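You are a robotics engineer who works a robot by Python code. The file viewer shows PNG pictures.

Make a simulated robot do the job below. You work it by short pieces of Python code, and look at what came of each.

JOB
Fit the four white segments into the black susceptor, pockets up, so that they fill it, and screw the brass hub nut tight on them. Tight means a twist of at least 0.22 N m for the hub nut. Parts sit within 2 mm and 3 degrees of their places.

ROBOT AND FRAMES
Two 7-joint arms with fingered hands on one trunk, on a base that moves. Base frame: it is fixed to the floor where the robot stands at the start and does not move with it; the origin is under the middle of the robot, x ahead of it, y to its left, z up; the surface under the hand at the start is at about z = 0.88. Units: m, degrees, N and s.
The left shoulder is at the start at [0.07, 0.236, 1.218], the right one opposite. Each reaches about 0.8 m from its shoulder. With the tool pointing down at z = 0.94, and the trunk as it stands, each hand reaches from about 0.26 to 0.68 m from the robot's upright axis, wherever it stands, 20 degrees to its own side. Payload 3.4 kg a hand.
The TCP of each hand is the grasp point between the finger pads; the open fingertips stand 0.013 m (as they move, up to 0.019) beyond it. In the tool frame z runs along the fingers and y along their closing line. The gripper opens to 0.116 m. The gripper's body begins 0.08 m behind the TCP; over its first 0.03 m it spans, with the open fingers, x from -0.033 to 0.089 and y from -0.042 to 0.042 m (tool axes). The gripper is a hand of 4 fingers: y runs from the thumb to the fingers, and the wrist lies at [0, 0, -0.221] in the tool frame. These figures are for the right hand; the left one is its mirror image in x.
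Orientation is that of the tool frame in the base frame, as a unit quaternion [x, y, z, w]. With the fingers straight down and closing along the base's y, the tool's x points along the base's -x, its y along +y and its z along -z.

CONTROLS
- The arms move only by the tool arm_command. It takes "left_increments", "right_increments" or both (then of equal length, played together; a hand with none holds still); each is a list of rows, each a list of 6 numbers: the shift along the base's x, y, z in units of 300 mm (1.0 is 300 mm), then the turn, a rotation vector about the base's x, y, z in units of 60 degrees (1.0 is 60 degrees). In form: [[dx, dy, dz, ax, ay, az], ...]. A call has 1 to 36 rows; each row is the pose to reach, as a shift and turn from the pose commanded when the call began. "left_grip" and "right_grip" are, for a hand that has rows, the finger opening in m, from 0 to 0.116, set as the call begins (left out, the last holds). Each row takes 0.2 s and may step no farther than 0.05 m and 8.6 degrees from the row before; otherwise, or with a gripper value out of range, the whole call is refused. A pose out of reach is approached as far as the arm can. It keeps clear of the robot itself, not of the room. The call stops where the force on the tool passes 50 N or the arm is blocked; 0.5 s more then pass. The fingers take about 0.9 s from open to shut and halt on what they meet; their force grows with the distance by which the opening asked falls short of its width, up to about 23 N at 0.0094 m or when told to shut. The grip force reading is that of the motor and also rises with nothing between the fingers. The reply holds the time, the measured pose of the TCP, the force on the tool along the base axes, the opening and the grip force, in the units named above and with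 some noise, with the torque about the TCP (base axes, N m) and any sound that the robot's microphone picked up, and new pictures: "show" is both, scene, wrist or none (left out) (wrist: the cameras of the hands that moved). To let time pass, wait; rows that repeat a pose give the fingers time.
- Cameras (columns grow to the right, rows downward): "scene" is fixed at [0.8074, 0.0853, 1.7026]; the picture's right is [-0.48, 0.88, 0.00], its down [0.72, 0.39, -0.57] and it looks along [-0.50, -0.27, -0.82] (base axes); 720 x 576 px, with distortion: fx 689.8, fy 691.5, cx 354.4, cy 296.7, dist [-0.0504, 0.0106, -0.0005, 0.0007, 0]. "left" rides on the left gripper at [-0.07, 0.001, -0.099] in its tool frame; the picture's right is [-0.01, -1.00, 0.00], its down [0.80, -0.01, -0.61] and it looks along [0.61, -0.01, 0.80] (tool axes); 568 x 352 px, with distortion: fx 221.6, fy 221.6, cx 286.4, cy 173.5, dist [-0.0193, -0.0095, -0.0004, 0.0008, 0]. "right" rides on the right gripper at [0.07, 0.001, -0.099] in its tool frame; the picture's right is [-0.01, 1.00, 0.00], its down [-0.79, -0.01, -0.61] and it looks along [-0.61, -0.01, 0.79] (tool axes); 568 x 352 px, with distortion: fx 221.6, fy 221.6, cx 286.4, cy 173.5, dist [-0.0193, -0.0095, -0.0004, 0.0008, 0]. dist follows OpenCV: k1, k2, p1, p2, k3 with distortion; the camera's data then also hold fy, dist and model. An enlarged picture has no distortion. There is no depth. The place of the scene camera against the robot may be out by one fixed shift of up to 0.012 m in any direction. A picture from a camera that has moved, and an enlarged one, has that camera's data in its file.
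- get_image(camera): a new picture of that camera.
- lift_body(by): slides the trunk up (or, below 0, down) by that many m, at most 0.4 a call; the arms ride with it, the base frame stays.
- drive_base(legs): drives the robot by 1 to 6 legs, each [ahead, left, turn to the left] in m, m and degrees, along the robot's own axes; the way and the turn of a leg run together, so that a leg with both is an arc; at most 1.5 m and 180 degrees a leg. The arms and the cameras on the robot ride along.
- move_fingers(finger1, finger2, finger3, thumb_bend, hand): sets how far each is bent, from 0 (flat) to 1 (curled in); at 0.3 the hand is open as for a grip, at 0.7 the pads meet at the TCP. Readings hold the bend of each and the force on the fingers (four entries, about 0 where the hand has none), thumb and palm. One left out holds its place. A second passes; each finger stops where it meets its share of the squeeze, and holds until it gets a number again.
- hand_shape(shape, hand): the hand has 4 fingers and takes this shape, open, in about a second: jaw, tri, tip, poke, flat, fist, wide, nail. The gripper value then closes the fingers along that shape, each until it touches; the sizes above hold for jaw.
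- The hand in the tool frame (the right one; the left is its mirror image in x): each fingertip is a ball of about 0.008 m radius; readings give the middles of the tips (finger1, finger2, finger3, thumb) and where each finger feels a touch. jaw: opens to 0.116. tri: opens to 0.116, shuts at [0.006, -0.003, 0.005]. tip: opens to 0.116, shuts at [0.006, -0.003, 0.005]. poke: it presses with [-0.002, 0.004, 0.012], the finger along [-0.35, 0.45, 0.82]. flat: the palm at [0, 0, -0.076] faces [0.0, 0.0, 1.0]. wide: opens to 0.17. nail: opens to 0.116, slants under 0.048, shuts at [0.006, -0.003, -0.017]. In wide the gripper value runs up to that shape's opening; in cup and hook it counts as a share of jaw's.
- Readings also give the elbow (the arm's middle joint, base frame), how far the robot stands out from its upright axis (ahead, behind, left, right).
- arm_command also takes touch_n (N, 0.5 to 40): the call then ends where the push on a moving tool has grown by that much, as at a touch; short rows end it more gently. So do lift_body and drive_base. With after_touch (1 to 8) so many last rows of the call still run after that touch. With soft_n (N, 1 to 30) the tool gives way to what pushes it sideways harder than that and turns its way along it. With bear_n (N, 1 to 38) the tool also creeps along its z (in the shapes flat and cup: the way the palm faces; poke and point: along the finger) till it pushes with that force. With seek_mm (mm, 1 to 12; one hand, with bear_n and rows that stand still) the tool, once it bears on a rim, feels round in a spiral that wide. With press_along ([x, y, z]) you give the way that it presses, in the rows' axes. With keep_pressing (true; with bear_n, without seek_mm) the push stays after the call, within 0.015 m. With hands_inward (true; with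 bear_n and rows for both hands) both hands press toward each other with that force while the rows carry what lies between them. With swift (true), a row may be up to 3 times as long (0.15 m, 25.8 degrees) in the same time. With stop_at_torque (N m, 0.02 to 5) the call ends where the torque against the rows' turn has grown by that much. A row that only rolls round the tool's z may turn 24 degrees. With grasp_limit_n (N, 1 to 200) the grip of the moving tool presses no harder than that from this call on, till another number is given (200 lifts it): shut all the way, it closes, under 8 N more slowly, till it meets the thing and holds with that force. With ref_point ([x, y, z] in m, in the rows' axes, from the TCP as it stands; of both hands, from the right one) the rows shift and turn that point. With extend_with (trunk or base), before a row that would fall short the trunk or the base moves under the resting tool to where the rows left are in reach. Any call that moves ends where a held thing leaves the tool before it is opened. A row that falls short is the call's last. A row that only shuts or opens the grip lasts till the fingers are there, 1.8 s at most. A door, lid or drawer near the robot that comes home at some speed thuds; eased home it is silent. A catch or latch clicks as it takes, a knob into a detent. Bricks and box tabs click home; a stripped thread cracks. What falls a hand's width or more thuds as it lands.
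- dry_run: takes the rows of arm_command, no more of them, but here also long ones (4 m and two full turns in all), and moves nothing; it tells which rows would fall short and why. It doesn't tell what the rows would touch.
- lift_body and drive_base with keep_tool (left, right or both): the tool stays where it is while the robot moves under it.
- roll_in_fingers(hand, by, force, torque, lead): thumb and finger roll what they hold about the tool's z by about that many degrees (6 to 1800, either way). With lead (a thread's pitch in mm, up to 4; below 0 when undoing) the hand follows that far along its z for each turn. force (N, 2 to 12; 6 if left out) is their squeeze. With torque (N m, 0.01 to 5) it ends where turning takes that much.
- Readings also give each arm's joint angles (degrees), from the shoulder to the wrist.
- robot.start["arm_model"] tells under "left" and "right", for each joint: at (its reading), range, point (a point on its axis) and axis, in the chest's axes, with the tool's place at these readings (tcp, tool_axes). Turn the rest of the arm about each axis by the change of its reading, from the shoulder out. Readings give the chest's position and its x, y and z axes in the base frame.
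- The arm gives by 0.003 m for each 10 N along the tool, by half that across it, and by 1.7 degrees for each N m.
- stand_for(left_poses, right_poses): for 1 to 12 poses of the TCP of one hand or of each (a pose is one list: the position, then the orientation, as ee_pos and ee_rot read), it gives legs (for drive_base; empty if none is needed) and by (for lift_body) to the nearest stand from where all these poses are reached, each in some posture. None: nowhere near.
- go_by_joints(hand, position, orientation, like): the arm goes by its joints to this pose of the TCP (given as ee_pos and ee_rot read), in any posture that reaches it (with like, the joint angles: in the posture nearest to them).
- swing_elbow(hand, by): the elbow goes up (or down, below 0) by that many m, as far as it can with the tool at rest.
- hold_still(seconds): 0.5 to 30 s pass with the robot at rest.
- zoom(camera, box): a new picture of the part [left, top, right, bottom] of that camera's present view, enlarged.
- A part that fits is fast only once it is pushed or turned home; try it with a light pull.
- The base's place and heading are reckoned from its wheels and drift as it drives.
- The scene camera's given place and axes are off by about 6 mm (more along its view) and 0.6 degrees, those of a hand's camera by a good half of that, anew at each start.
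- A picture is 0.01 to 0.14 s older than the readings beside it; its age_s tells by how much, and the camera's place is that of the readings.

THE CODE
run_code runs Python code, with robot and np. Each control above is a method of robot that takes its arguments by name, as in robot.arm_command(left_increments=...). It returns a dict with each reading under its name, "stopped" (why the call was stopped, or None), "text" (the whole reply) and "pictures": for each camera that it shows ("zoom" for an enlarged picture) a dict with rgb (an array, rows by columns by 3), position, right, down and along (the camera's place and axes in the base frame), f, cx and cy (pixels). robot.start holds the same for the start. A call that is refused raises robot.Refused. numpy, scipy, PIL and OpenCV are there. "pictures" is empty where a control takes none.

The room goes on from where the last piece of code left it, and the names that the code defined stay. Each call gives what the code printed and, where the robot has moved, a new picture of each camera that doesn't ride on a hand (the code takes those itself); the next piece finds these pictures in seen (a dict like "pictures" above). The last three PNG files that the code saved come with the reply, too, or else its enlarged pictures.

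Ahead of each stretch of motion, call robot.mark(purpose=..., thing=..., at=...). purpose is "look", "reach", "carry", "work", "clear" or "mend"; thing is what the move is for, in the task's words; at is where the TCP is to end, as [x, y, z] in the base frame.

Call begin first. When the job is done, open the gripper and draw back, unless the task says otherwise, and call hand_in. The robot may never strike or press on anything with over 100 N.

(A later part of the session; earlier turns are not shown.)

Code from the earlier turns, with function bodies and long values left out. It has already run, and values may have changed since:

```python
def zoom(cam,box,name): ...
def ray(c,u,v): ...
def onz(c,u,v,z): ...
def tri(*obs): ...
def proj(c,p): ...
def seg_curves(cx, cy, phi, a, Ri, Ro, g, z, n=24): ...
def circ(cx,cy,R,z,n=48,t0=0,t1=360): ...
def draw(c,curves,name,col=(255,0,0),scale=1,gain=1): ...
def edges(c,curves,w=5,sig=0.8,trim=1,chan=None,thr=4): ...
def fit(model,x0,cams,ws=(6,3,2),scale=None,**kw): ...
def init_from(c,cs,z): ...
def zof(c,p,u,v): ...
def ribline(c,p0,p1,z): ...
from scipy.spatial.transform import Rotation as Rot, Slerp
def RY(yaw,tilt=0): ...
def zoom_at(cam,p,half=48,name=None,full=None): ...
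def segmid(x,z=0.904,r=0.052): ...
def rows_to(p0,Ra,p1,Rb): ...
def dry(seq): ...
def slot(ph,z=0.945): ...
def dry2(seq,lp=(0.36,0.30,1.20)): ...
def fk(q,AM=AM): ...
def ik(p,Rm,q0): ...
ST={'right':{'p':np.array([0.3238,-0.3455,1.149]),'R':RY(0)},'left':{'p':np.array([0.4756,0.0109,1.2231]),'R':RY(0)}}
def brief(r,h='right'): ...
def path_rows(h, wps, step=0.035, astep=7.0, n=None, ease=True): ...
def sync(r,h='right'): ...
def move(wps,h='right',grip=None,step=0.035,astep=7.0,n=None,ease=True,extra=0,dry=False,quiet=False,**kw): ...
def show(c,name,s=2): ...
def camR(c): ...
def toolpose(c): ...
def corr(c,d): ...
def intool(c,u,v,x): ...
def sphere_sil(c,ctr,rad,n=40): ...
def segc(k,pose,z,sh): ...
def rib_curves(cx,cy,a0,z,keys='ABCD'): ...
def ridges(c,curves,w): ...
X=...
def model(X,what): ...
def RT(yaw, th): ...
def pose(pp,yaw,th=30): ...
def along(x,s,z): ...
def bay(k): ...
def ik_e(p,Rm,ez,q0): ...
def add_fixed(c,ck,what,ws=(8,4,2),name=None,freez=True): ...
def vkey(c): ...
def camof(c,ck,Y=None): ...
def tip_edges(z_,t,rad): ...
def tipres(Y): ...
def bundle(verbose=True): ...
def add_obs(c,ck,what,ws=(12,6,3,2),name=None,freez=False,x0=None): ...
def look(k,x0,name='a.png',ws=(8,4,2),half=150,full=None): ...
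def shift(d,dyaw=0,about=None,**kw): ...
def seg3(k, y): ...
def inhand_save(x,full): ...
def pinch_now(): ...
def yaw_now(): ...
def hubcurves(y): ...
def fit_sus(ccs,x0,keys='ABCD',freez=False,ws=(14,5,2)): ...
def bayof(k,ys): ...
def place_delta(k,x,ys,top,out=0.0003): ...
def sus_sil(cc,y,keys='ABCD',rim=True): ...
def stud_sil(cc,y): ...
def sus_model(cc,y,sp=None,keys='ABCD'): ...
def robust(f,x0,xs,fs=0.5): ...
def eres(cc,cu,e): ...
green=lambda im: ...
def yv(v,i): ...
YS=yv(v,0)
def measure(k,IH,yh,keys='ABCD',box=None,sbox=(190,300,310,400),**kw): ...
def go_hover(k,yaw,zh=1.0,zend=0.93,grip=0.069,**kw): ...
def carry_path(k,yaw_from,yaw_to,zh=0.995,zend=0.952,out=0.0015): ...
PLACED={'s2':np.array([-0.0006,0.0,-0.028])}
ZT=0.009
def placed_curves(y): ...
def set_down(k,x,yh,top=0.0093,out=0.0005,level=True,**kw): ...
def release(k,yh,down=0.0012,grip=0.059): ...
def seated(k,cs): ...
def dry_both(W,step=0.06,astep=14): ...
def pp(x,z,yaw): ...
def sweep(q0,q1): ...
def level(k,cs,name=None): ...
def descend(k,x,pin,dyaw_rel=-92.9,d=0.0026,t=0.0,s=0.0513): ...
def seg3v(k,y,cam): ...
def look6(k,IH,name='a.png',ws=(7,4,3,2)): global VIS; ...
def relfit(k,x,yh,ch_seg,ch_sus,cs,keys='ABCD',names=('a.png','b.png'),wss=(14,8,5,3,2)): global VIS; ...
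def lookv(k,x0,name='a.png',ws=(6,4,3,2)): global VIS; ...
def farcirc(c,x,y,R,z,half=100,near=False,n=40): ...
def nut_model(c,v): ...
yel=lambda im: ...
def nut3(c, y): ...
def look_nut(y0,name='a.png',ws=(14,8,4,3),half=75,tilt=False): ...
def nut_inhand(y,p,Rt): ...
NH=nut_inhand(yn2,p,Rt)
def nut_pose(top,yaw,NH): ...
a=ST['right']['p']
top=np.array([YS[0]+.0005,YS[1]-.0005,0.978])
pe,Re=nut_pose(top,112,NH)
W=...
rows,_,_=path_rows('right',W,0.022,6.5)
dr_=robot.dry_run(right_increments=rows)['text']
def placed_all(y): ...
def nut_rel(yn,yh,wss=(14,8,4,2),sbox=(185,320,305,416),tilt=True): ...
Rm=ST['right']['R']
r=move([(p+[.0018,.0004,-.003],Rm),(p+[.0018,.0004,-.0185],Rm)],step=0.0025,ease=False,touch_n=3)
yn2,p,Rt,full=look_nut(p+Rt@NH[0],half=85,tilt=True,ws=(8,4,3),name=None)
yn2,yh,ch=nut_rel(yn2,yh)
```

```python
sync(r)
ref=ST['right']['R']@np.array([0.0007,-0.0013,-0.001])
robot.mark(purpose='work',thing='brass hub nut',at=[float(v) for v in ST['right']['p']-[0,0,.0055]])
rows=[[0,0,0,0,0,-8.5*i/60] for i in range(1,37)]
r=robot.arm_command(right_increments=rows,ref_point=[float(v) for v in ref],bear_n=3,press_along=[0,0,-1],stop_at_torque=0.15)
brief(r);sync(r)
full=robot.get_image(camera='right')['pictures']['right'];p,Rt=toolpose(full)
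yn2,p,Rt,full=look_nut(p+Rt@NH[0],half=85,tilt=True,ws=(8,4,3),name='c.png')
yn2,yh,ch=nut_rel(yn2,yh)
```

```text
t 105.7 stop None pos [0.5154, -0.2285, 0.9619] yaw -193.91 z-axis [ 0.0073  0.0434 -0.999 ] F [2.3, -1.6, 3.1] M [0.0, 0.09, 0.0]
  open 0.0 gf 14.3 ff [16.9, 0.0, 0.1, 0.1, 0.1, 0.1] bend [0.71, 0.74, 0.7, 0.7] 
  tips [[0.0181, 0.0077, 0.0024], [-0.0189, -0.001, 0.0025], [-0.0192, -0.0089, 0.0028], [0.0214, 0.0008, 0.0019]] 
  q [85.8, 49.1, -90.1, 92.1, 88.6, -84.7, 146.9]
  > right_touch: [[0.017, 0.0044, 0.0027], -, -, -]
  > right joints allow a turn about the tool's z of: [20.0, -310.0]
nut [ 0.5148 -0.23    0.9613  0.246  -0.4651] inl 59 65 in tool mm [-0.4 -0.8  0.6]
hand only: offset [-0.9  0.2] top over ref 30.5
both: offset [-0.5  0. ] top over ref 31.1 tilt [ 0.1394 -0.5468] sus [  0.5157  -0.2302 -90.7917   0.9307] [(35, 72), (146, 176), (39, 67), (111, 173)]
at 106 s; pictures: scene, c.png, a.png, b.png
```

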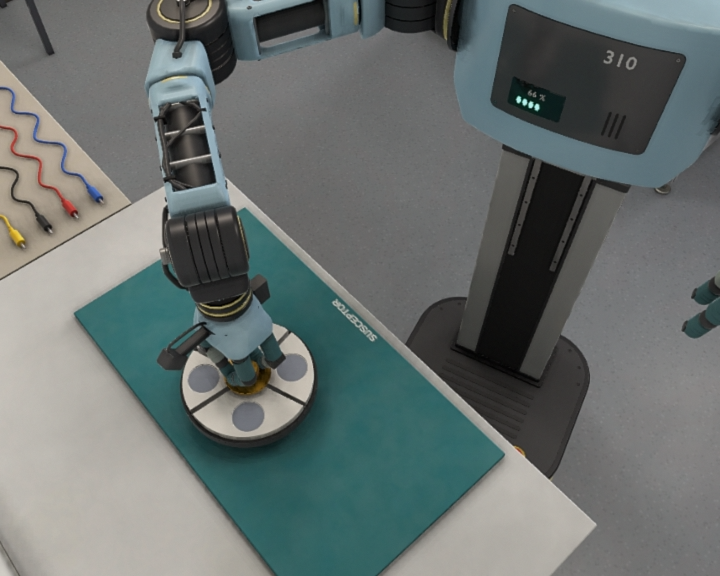

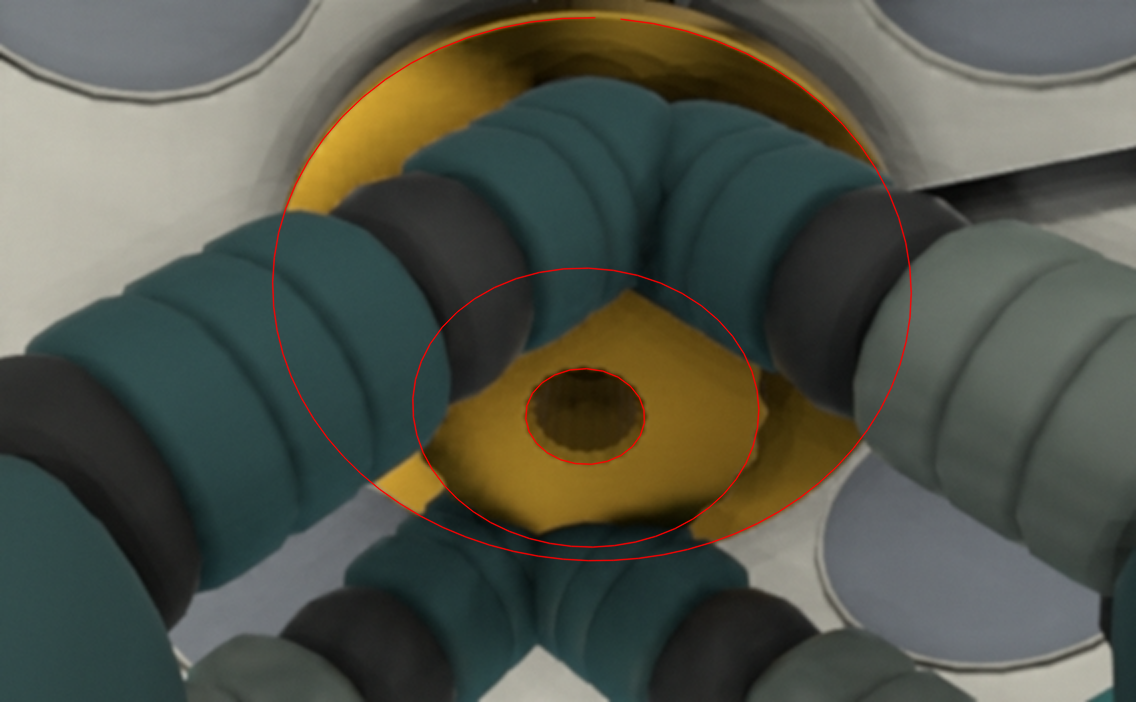

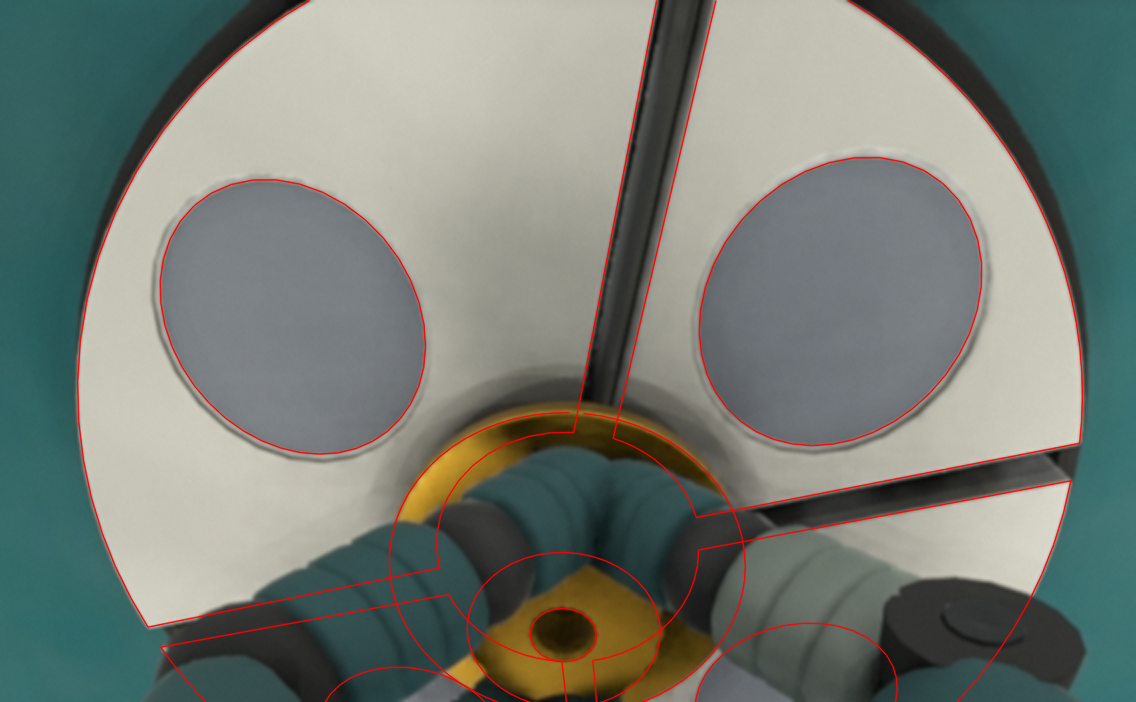

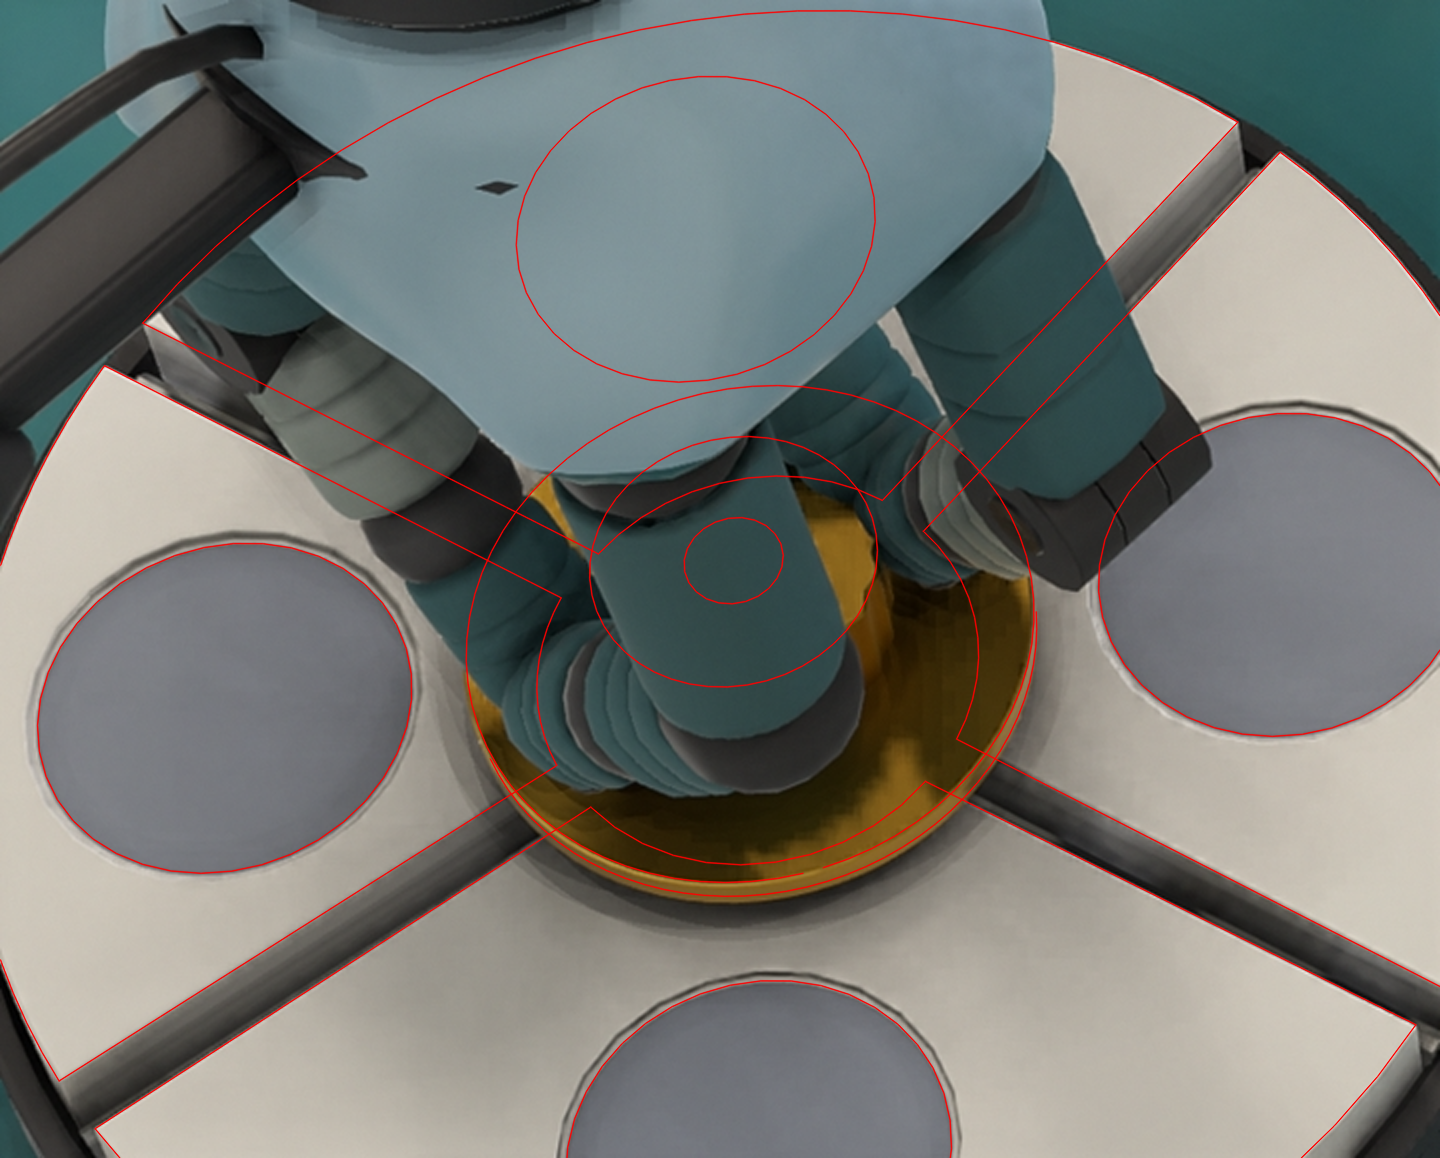

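```python
def roll_rows(total,per=23.5,dz=0,pre=None):
    n=int(np.ceil(abs(total)/per));base=np.zeros(3) if pre is None else pre[0];Rp=np.eye(3) if pre is None else pre[1]
    rows=[];prev=np.zeros(3)
    for i in range(0 if pre is not None else 1,n+1):
        v=Rot.from_matrix(Rot.from_euler('z',total*i/n,degrees=True).as_matrix()@Rp).as_rotvec();nv=np.linalg.norm(v)
        if nv>1e-6:
            alt=v*(1-2*np.pi/nv)
            if np.linalg.norm(alt-prev)<np.linalg.norm(v-prev): v=alt
        prev=v;rows.append([float(a) for a in np.r_[(base+[0,0,dz*i/n])/0.3,np.degrees(v)/60]])
    return rows
Rm=ST['right']['R'];rv=np.cross(Rm[:,2],[0,0,-1]);Rp=Rot.from_rotvec(rv).as_matrix()
dxy=Rm@np.array([0.0002,-0.001,0]);dxy[2]=0.0015
r=robot.arm_command(right_increments=roll_rows(0.001,pre=(dxy,Rp))[:1],right_grip=0.026);sync(r)
r=robot.arm_command(right_increments=roll_rows(305));brief(r);sync(r)
full=robot.get_image(camera='right')['pictures']['right'];p,Rt=toolpose(full)
yn2,p,Rt,full=look_nut(p+Rt@np.array([0,0,.001]),half=85,tilt=True,ws=(12,8,4,3),name='c.png')
yn2,yh,ch=nut_rel(yn2,yh)
```

```text
t 109.9 stop None pos [0.5175, -0.2267, 0.9628] yaw -248.97 z-axis [-0.0011 -0.0016 -1.    ] F [0.2, -0.7, 0.8] M [0.01, 0.0, 0.03]
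  open 0.0258 gf 0.1 ff [0.1, 0.0, 0.0, 0.0, 0.0, 0.1] bend [0.61, 0.61, 0.61, 0.61] 
  tips [[0.0195, 0.0219, 0.0034], [-0.0192, 0.0212, 0.0049], [-0.0192, -0.0208, 0.0048], [0.0181, -0.0208, 0.0044]] 
  q [88.2, 47.2, -93.0, 91.3, 88.6, -85.7, -156.8]
  > right joints allow a turn about the tool's z of: [330.0, -10.0]
nut [ 0.5149 -0.2285  0.9627 -0.4274 -0.0409] inl 79 103 in tool mm [0.4 0.2 0.2]
hand only: offset [-0.1 -0.3] top over ref 31.9
both: offset [-0.2 -0. ] top over ref 31.4 tilt [-0.1633 -0.0474] sus [  0.515   -0.2282 -90.6125   0.9308] [(54, 104), (149, 185), (30, 58), (107, 168)]
at 110 s; pictures: scene, c.png, a.png, b.png
```

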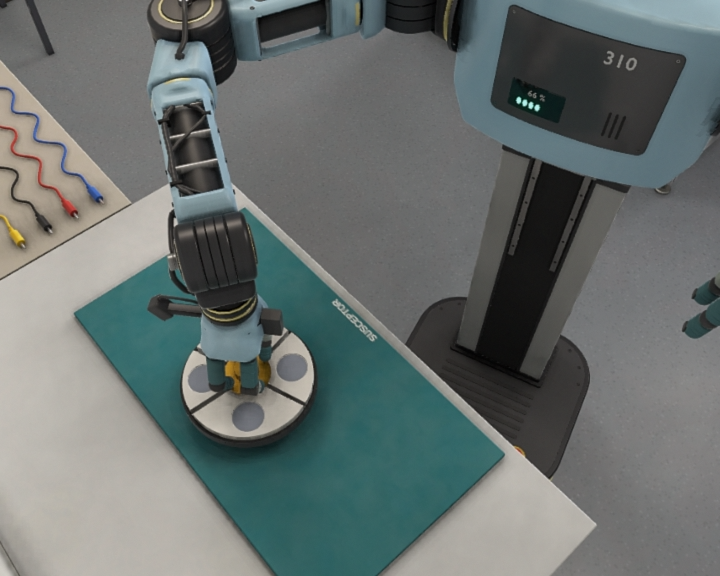

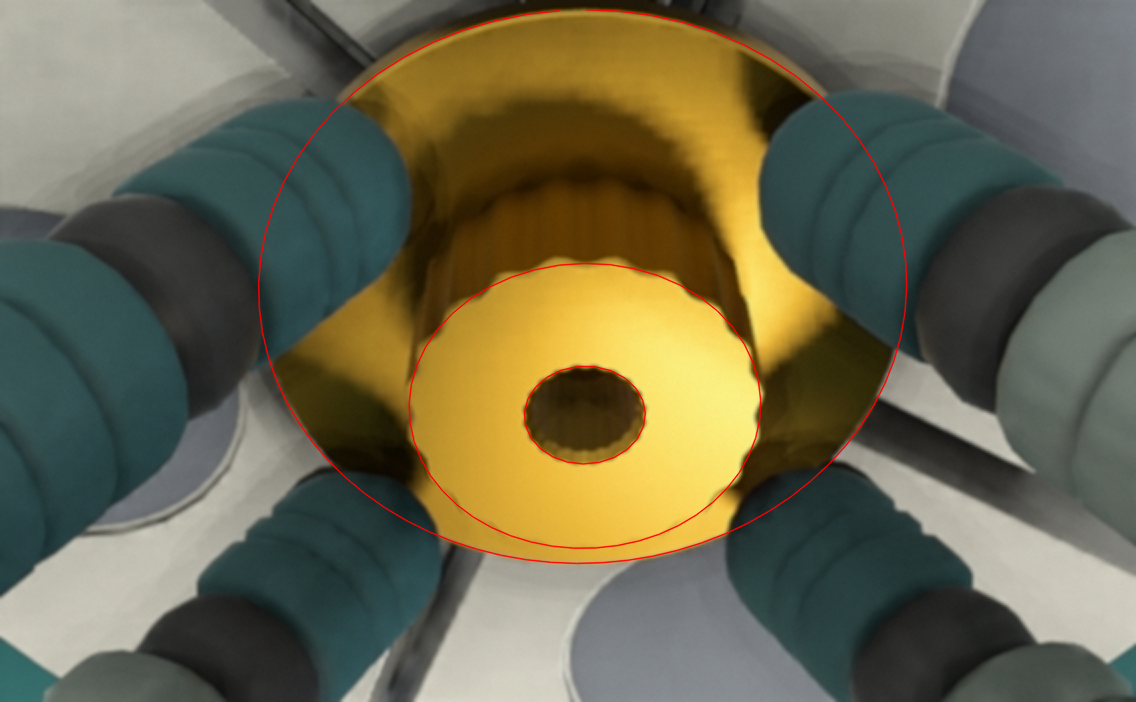

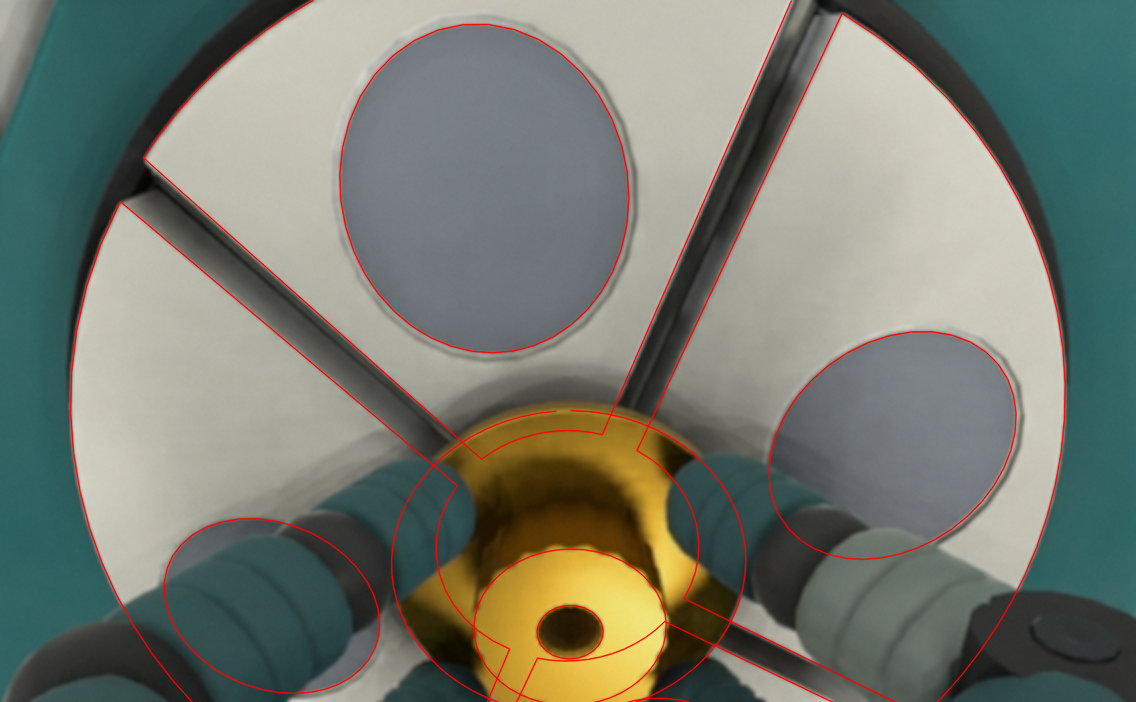

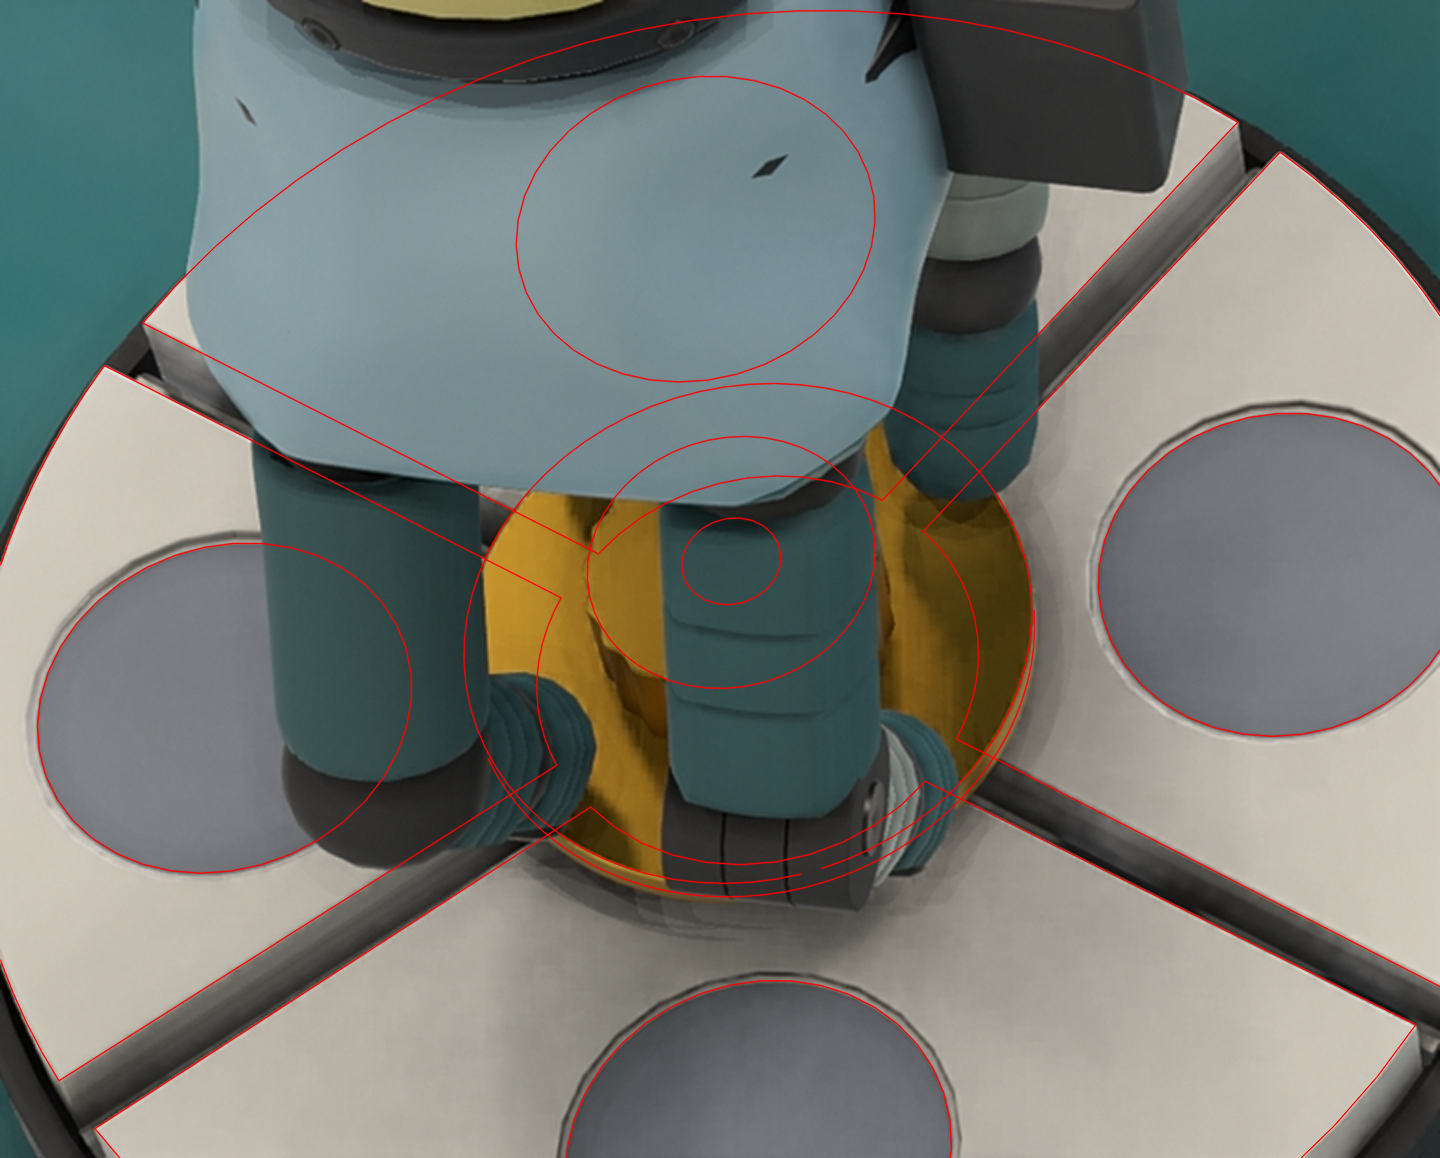

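```python
def nut_state(sb=True):
    global yn2,yh
    full=robot.get_image(camera='right')['pictures']['right'];p,Rt=toolpose(full)
    yn2,p,Rt,full=look_nut(p+Rt@np.array([0.0004,0,.0003]),half=85,tilt=True,ws=(12,8,4,3),name='c.png')
    yn2,yh,ch=nut_rel(yn2,yh)
    return Rt.T@(yn2[:3]-p),Rt
def stroke(total=-315,per=23.5,tq=0.12,lim=14):
    r=robot.arm_command(right_increments=[[0]*6],right_grip=0.0,grasp_limit_n=lim);print('closed',r['right_wrist_force'],r['right_moment'],r['right_finger forces'],r['right_fingertips'])
    r=robot.arm_command(right_increments=roll_rows(total,per),bear_n=2,stop_at_torque=tq);brief(r);sync(r);return r
def rewind(total=315,up=0.0008):
    r=robot.arm_command(right_increments=roll_rows(total,pre=(np.array([0,0,up]),np.eye(3))),right_grip=0.026);brief(r);sync(r);return r
r=stroke()
if r['stopped'] is None:
    r=rewind();nut_state()
```

```text
closed [-2.0, 0.6, 0.5] [0.01, 0.02, -0.05] [9.9, 10.3, 14.4, 0.1, 13.1, 0.0] [[0.0194, 0.0088, 0.0042], [-0.0194, 0.0066, 0.0039], [-0.0188, -0.0057, 0.0043], [0.0198, -0.0048, 0.003]]
t 115.1 stop None pos [0.5149, -0.2292, 0.9599] yaw -204.01 z-axis [-0.0035  0.0028 -1.    ] F [-5.0, -3.7, 2.1] M [-0.04, -0.02, 0.04]
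  open 0.0001 gf 13.9 ff [0.0, 0.0, 0.0, 0.0, 0.0, 0.0] bend [0.71, 0.71, 0.72, 0.76] 
  tips [[0.0188, 0.0071, 0.0028], [-0.0191, 0.0066, 0.0041], [-0.0193, -0.0045, 0.0024], [0.0201, 0.0002, 0.0008]] 
  q [72.8, 46.1, -72.9, 91.2, 78.5, -94.7, 156.9]
  > right joints allow a turn about the tool's z of: [10.0, -330.0]
t 119.8 stop None pos [0.5158, -0.2273, 0.9609] yaw -249.06 z-axis [-0.0011 -0.0016 -1.    ] F [0.7, -0.6, 1.8] M [0.0, -0.03, 0.0]
  open 0.0267 gf 0.0 ff [0.1, 0.1, 0.4, 0.0, 1.1, 0.0] bend [0.61, 0.61, 0.61, 0.61] 
  tips [[0.0195, 0.0209, 0.0044], [-0.0187, 0.0215, 0.0036], [-0.0185, -0.0207, 0.0047], [0.0179, -0.0214, 0.0049]] 
  q [80.9, 47.1, -83.4, 91.5, 83.7, -90.1, -157.0]
  > right_touch: [-, -, [-0.0154, -0.0226, 0.014], [0.0155, -0.0232, 0.0136]]
  > right joints allow a turn about the tool's z of: [330.0, -10.0]
nut [ 0.5138 -0.2276  0.9614 -0.3766 -0.2224] inl 72 97 in tool mm [ 0.8 -0.1 -0.4]
hand only: offset [-0.1 -0.3] top over ref 30.8
both: offset [-0.2 -0.1] top over ref 30.5 tilt [-0.159  -0.2617] sus [  0.5139  -0.2274 -90.6025   0.9306] [(58, 97), (149, 179), (27, 50), (105, 167)]
at 120 s; pictures: scene, c.png, a.png, b.png
```

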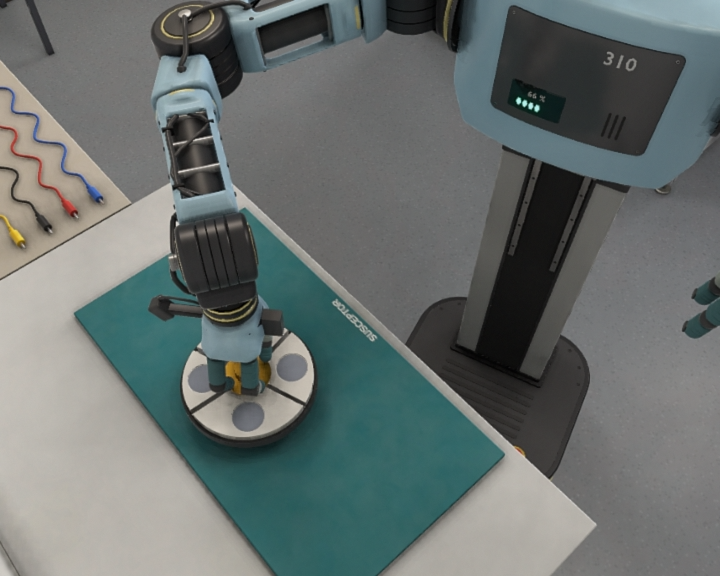

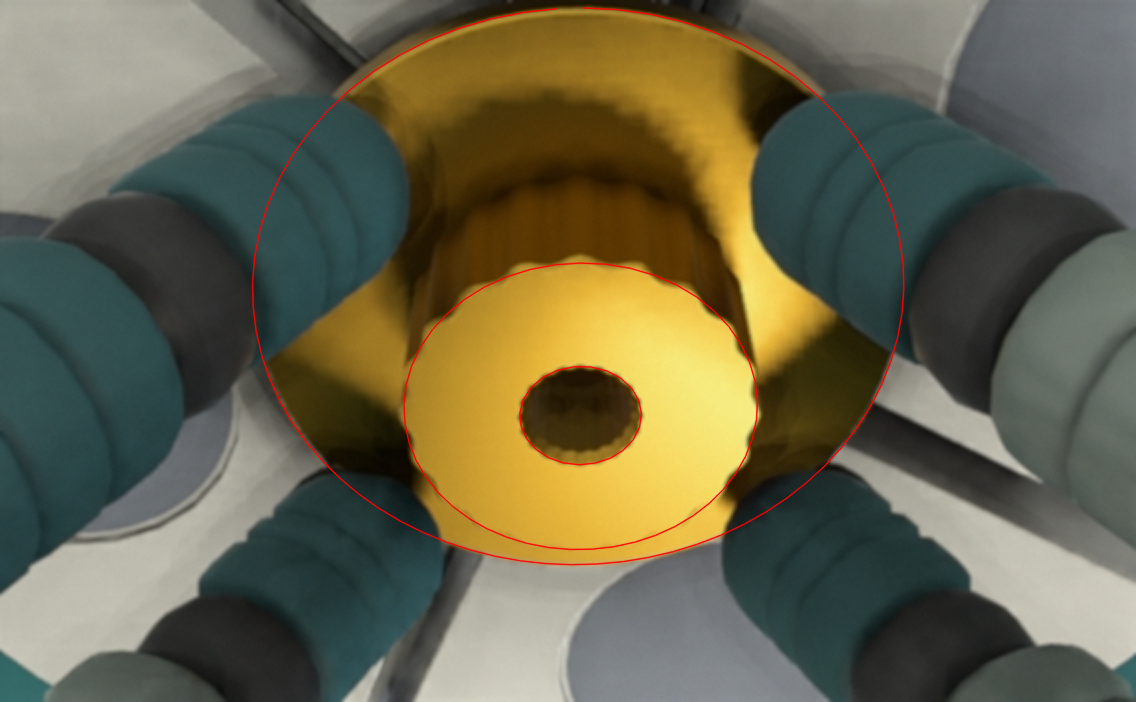

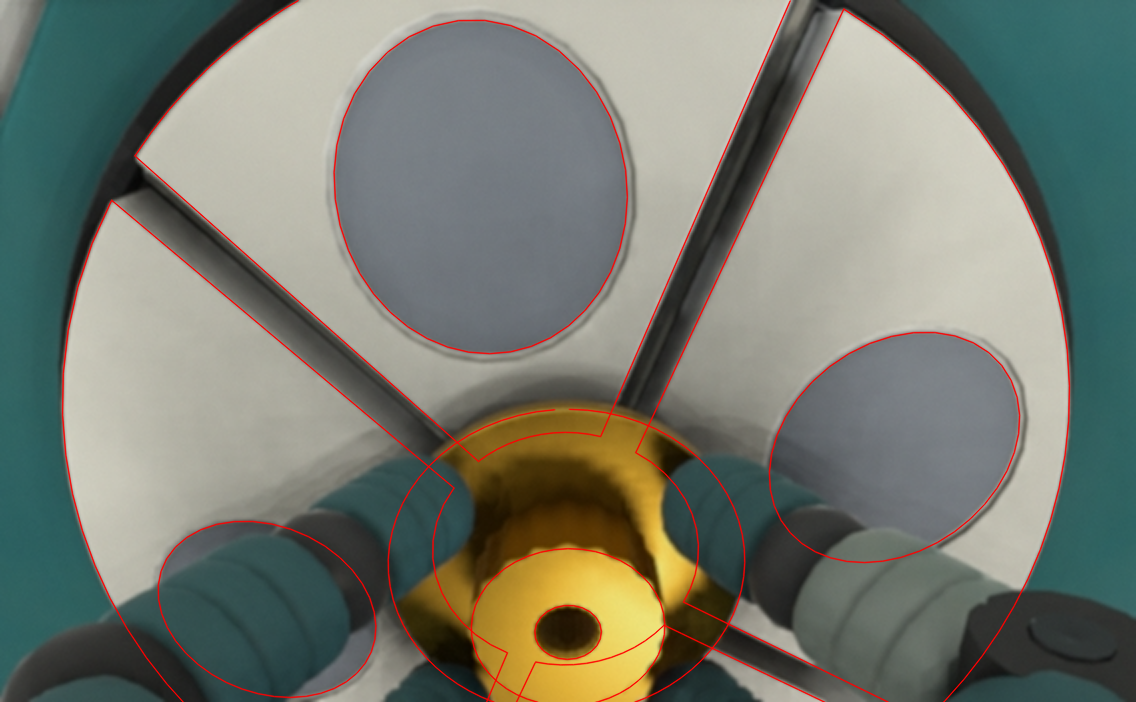

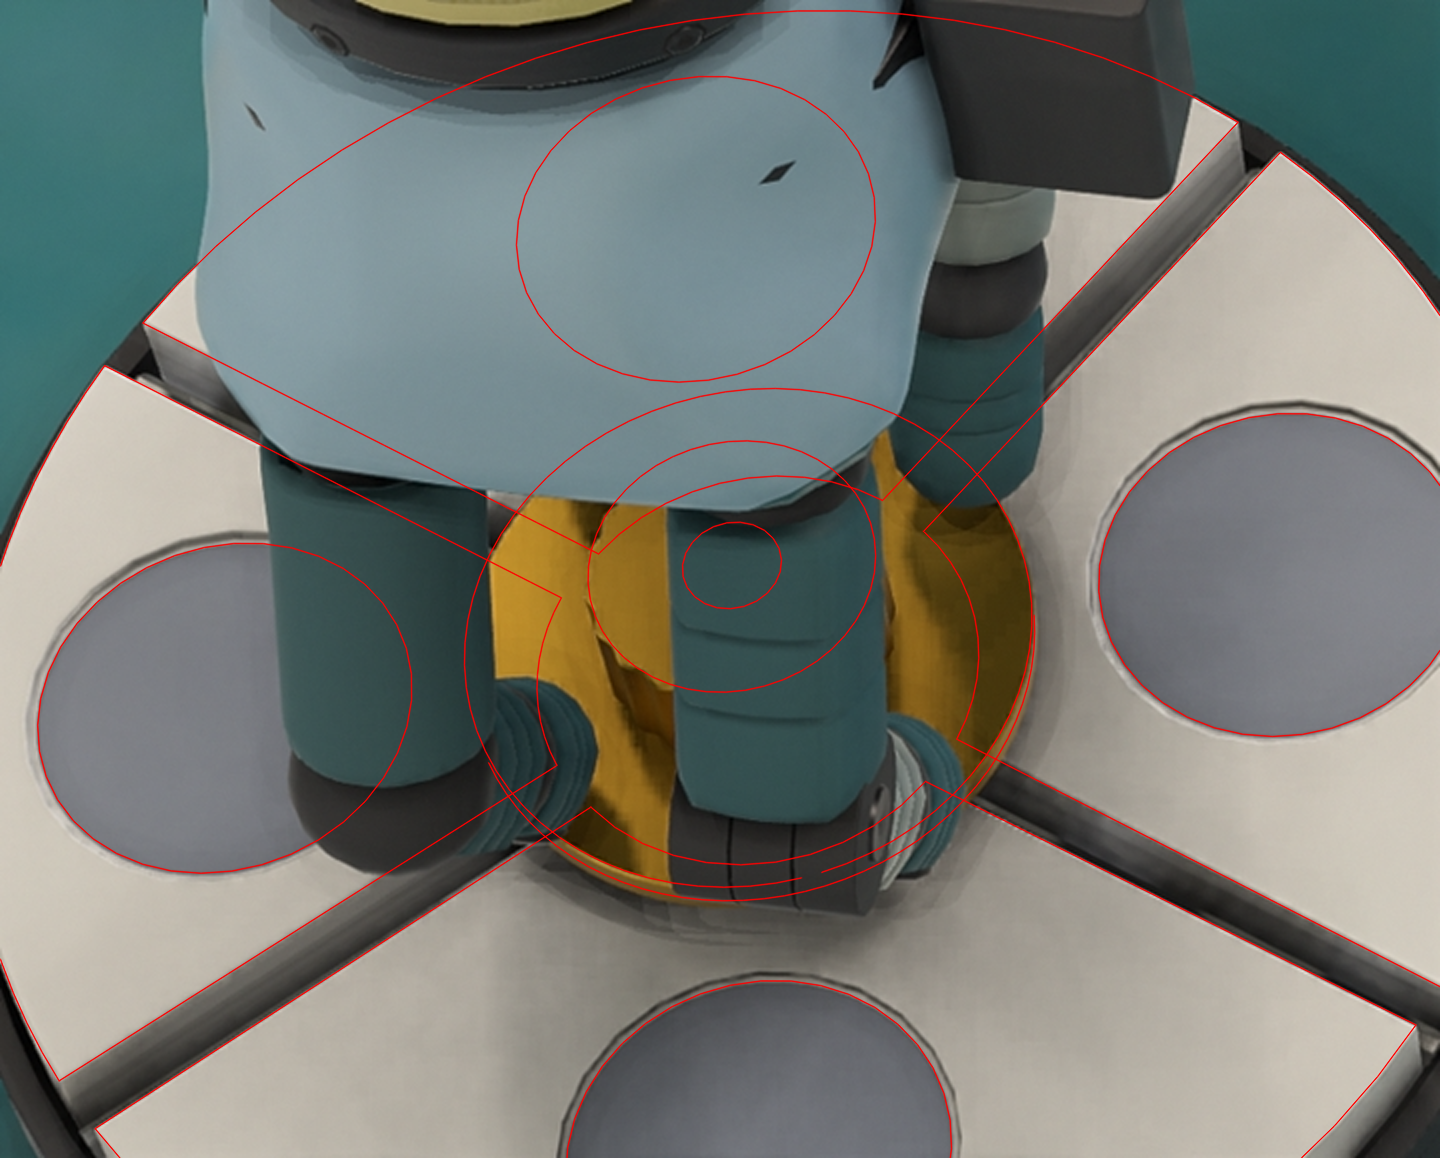

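```python
for i in range(2):
    r=stroke()
    if r['stopped'] is not None: break
    r=rewind(up=0.002)
nut_state();
```

```text
closed [1.9, -0.5, 2.5] [-0.03, -0.06, -0.03] [0.3, 0.0, 0.6, 0.0, 3.6, 0.1] [[0.0187, 0.013, 0.0043], [-0.0194, 0.0134, 0.0038], [-0.0189, -0.0109, 0.0053], [0.0199, -0.012, 0.0046]]
t 124.2 stop None pos [0.5168, -0.2265, 0.9589] yaw -204.24 z-axis [-0.0039  0.0008 -1.    ] F [-2.3, -2.6, 2.5] M [-0.09, -0.02, 0.03]
  open 0.0 gf 14.3 ff [18.4, 19.6, 16.5, 0.0, 15.6, 0.1] bend [0.71, 0.74, 0.72, 0.71] 
  tips [[0.0195, 0.0078, 0.0029], [-0.0187, 0.002, 0.0018], [-0.019, -0.0042, 0.0022], [0.0208, 0.0004, 0.0022]] 
  q [62.1, 42.2, -57.9, 91.0, 69.6, -102.1, 155.0]
  > right_touch: [[0.0139, 0.0064, 0.0031], [-0.0144, 0.0012, 0.0007], [-0.0141, -0.0026, 0.0021], [0.0162, 0.0007, 0.0016]]
  > right joints allow a turn about the tool's z of: [20.0, -330.0]
t 127.9 stop None pos [0.5181, -0.2267, 0.9596] yaw -249.06 z-axis [ 0. -0. -1.] F [-0.2, 0.1, 2.2] M [0.06, 0.01, -0.03]
  open 0.0266 gf 0.0 ff [0.0, 0.8, 1.3, 0.0, 0.1, 0.0] bend [0.61, 0.61, 0.61, 0.61] 
  tips [[0.0193, 0.0205, 0.0036], [-0.0194, 0.0211, 0.0044], [-0.0195, -0.0209, 0.0052], [0.0187, -0.0212, 0.005]] 
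  q [74.6, 46.2, -75.4, 91.3, 79.4, -93.4, -157.6]
  > right_touch: [-, [-0.0152, 0.023, 0.0132], [-0.0143, -0.0227, 0.0135], -]
  > right joints allow a turn about the tool's z of: [330.0, -10.0]
closed [0.2, -0.6, 4.1] [0.02, -0.02, -0.05] [5.1, 0.3, 5.2, 0.0, 0.4, 0.0] [[0.0194, 0.0104, 0.0059], [-0.0192, 0.0113, 0.0054], [-0.0193, -0.0073, 0.0062], [0.018, -0.0129, 0.0049]]
t 132.9 stop None pos [0.5161, -0.2277, 0.9575] yaw -204.24 z-axis [ 0.0015 -0.0024 -1.    ] F [-2.7, -2.0, 1.9] M [-0.02, 0.03, 0.06]
  open 0.0031 gf 14.0 ff [28.3, 16.4, 27.1, 0.1, 11.3, 0.1] bend [0.72, 0.72, 0.73, 0.78] 
  tips [[0.0192, 0.0044, 0.0031], [-0.0195, 0.004, 0.0026], [-0.0183, -0.0027, 0.0023], [0.0202, -0.0054, 0.0022]] 
  q [52.6, 36.7, -44.1, 91.2, 59.3, -109.2, 151.3]
  > right_touch: [[0.0142, 0.0038, 0.0038], [-0.014, 0.0023, 0.0016], [-0.0142, -0.0022, 0.0049], [0.0149, -0.0025, 0.002]]
  > right joints allow a turn about the tool's z of: [20.0, -330.0]
t 136.5 stop None pos [0.516, -0.2267, 0.9594] yaw -249.22 z-axis [ 0.0005 -0.0028 -1.    ] F [-1.1, 0.0, 0.6] M [-0.03, 0.02, 0.02]
  open 0.0254 gf 0.0 ff [0.0, 0.0, 0.0, 0.1, 0.0, 0.1] bend [0.61, 0.61, 0.61, 0.61] 
  tips [[0.019, 0.0207, 0.0048], [-0.019, 0.0209, 0.0044], [-0.0184, -0.0213, 0.0047], [0.019, -0.0212, 0.0046]] 
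  q [72.1, 45.7, -72.0, 91.3, 77.5, -95.2, -157.7]
  > right joints allow a turn about the tool's z of: [340.0, -10.0]
nut [ 0.5155 -0.2287  0.9597 -0.3458 -0.2168] inl 78 100 in tool mm [0.5 0.1 0.3]
hand only: offset [-0.1 -0.3] top over ref 28.6
both: offset [-0.1 -0.1] top over ref 28.2 tilt [-0.1548 -0.2032] sus [  0.5156  -0.2284 -90.6572   0.9311] [(62, 100), (150, 187), (30, 52), (105, 165)]
at 136 s; pictures: scene, c.png, a.png, b.png
```

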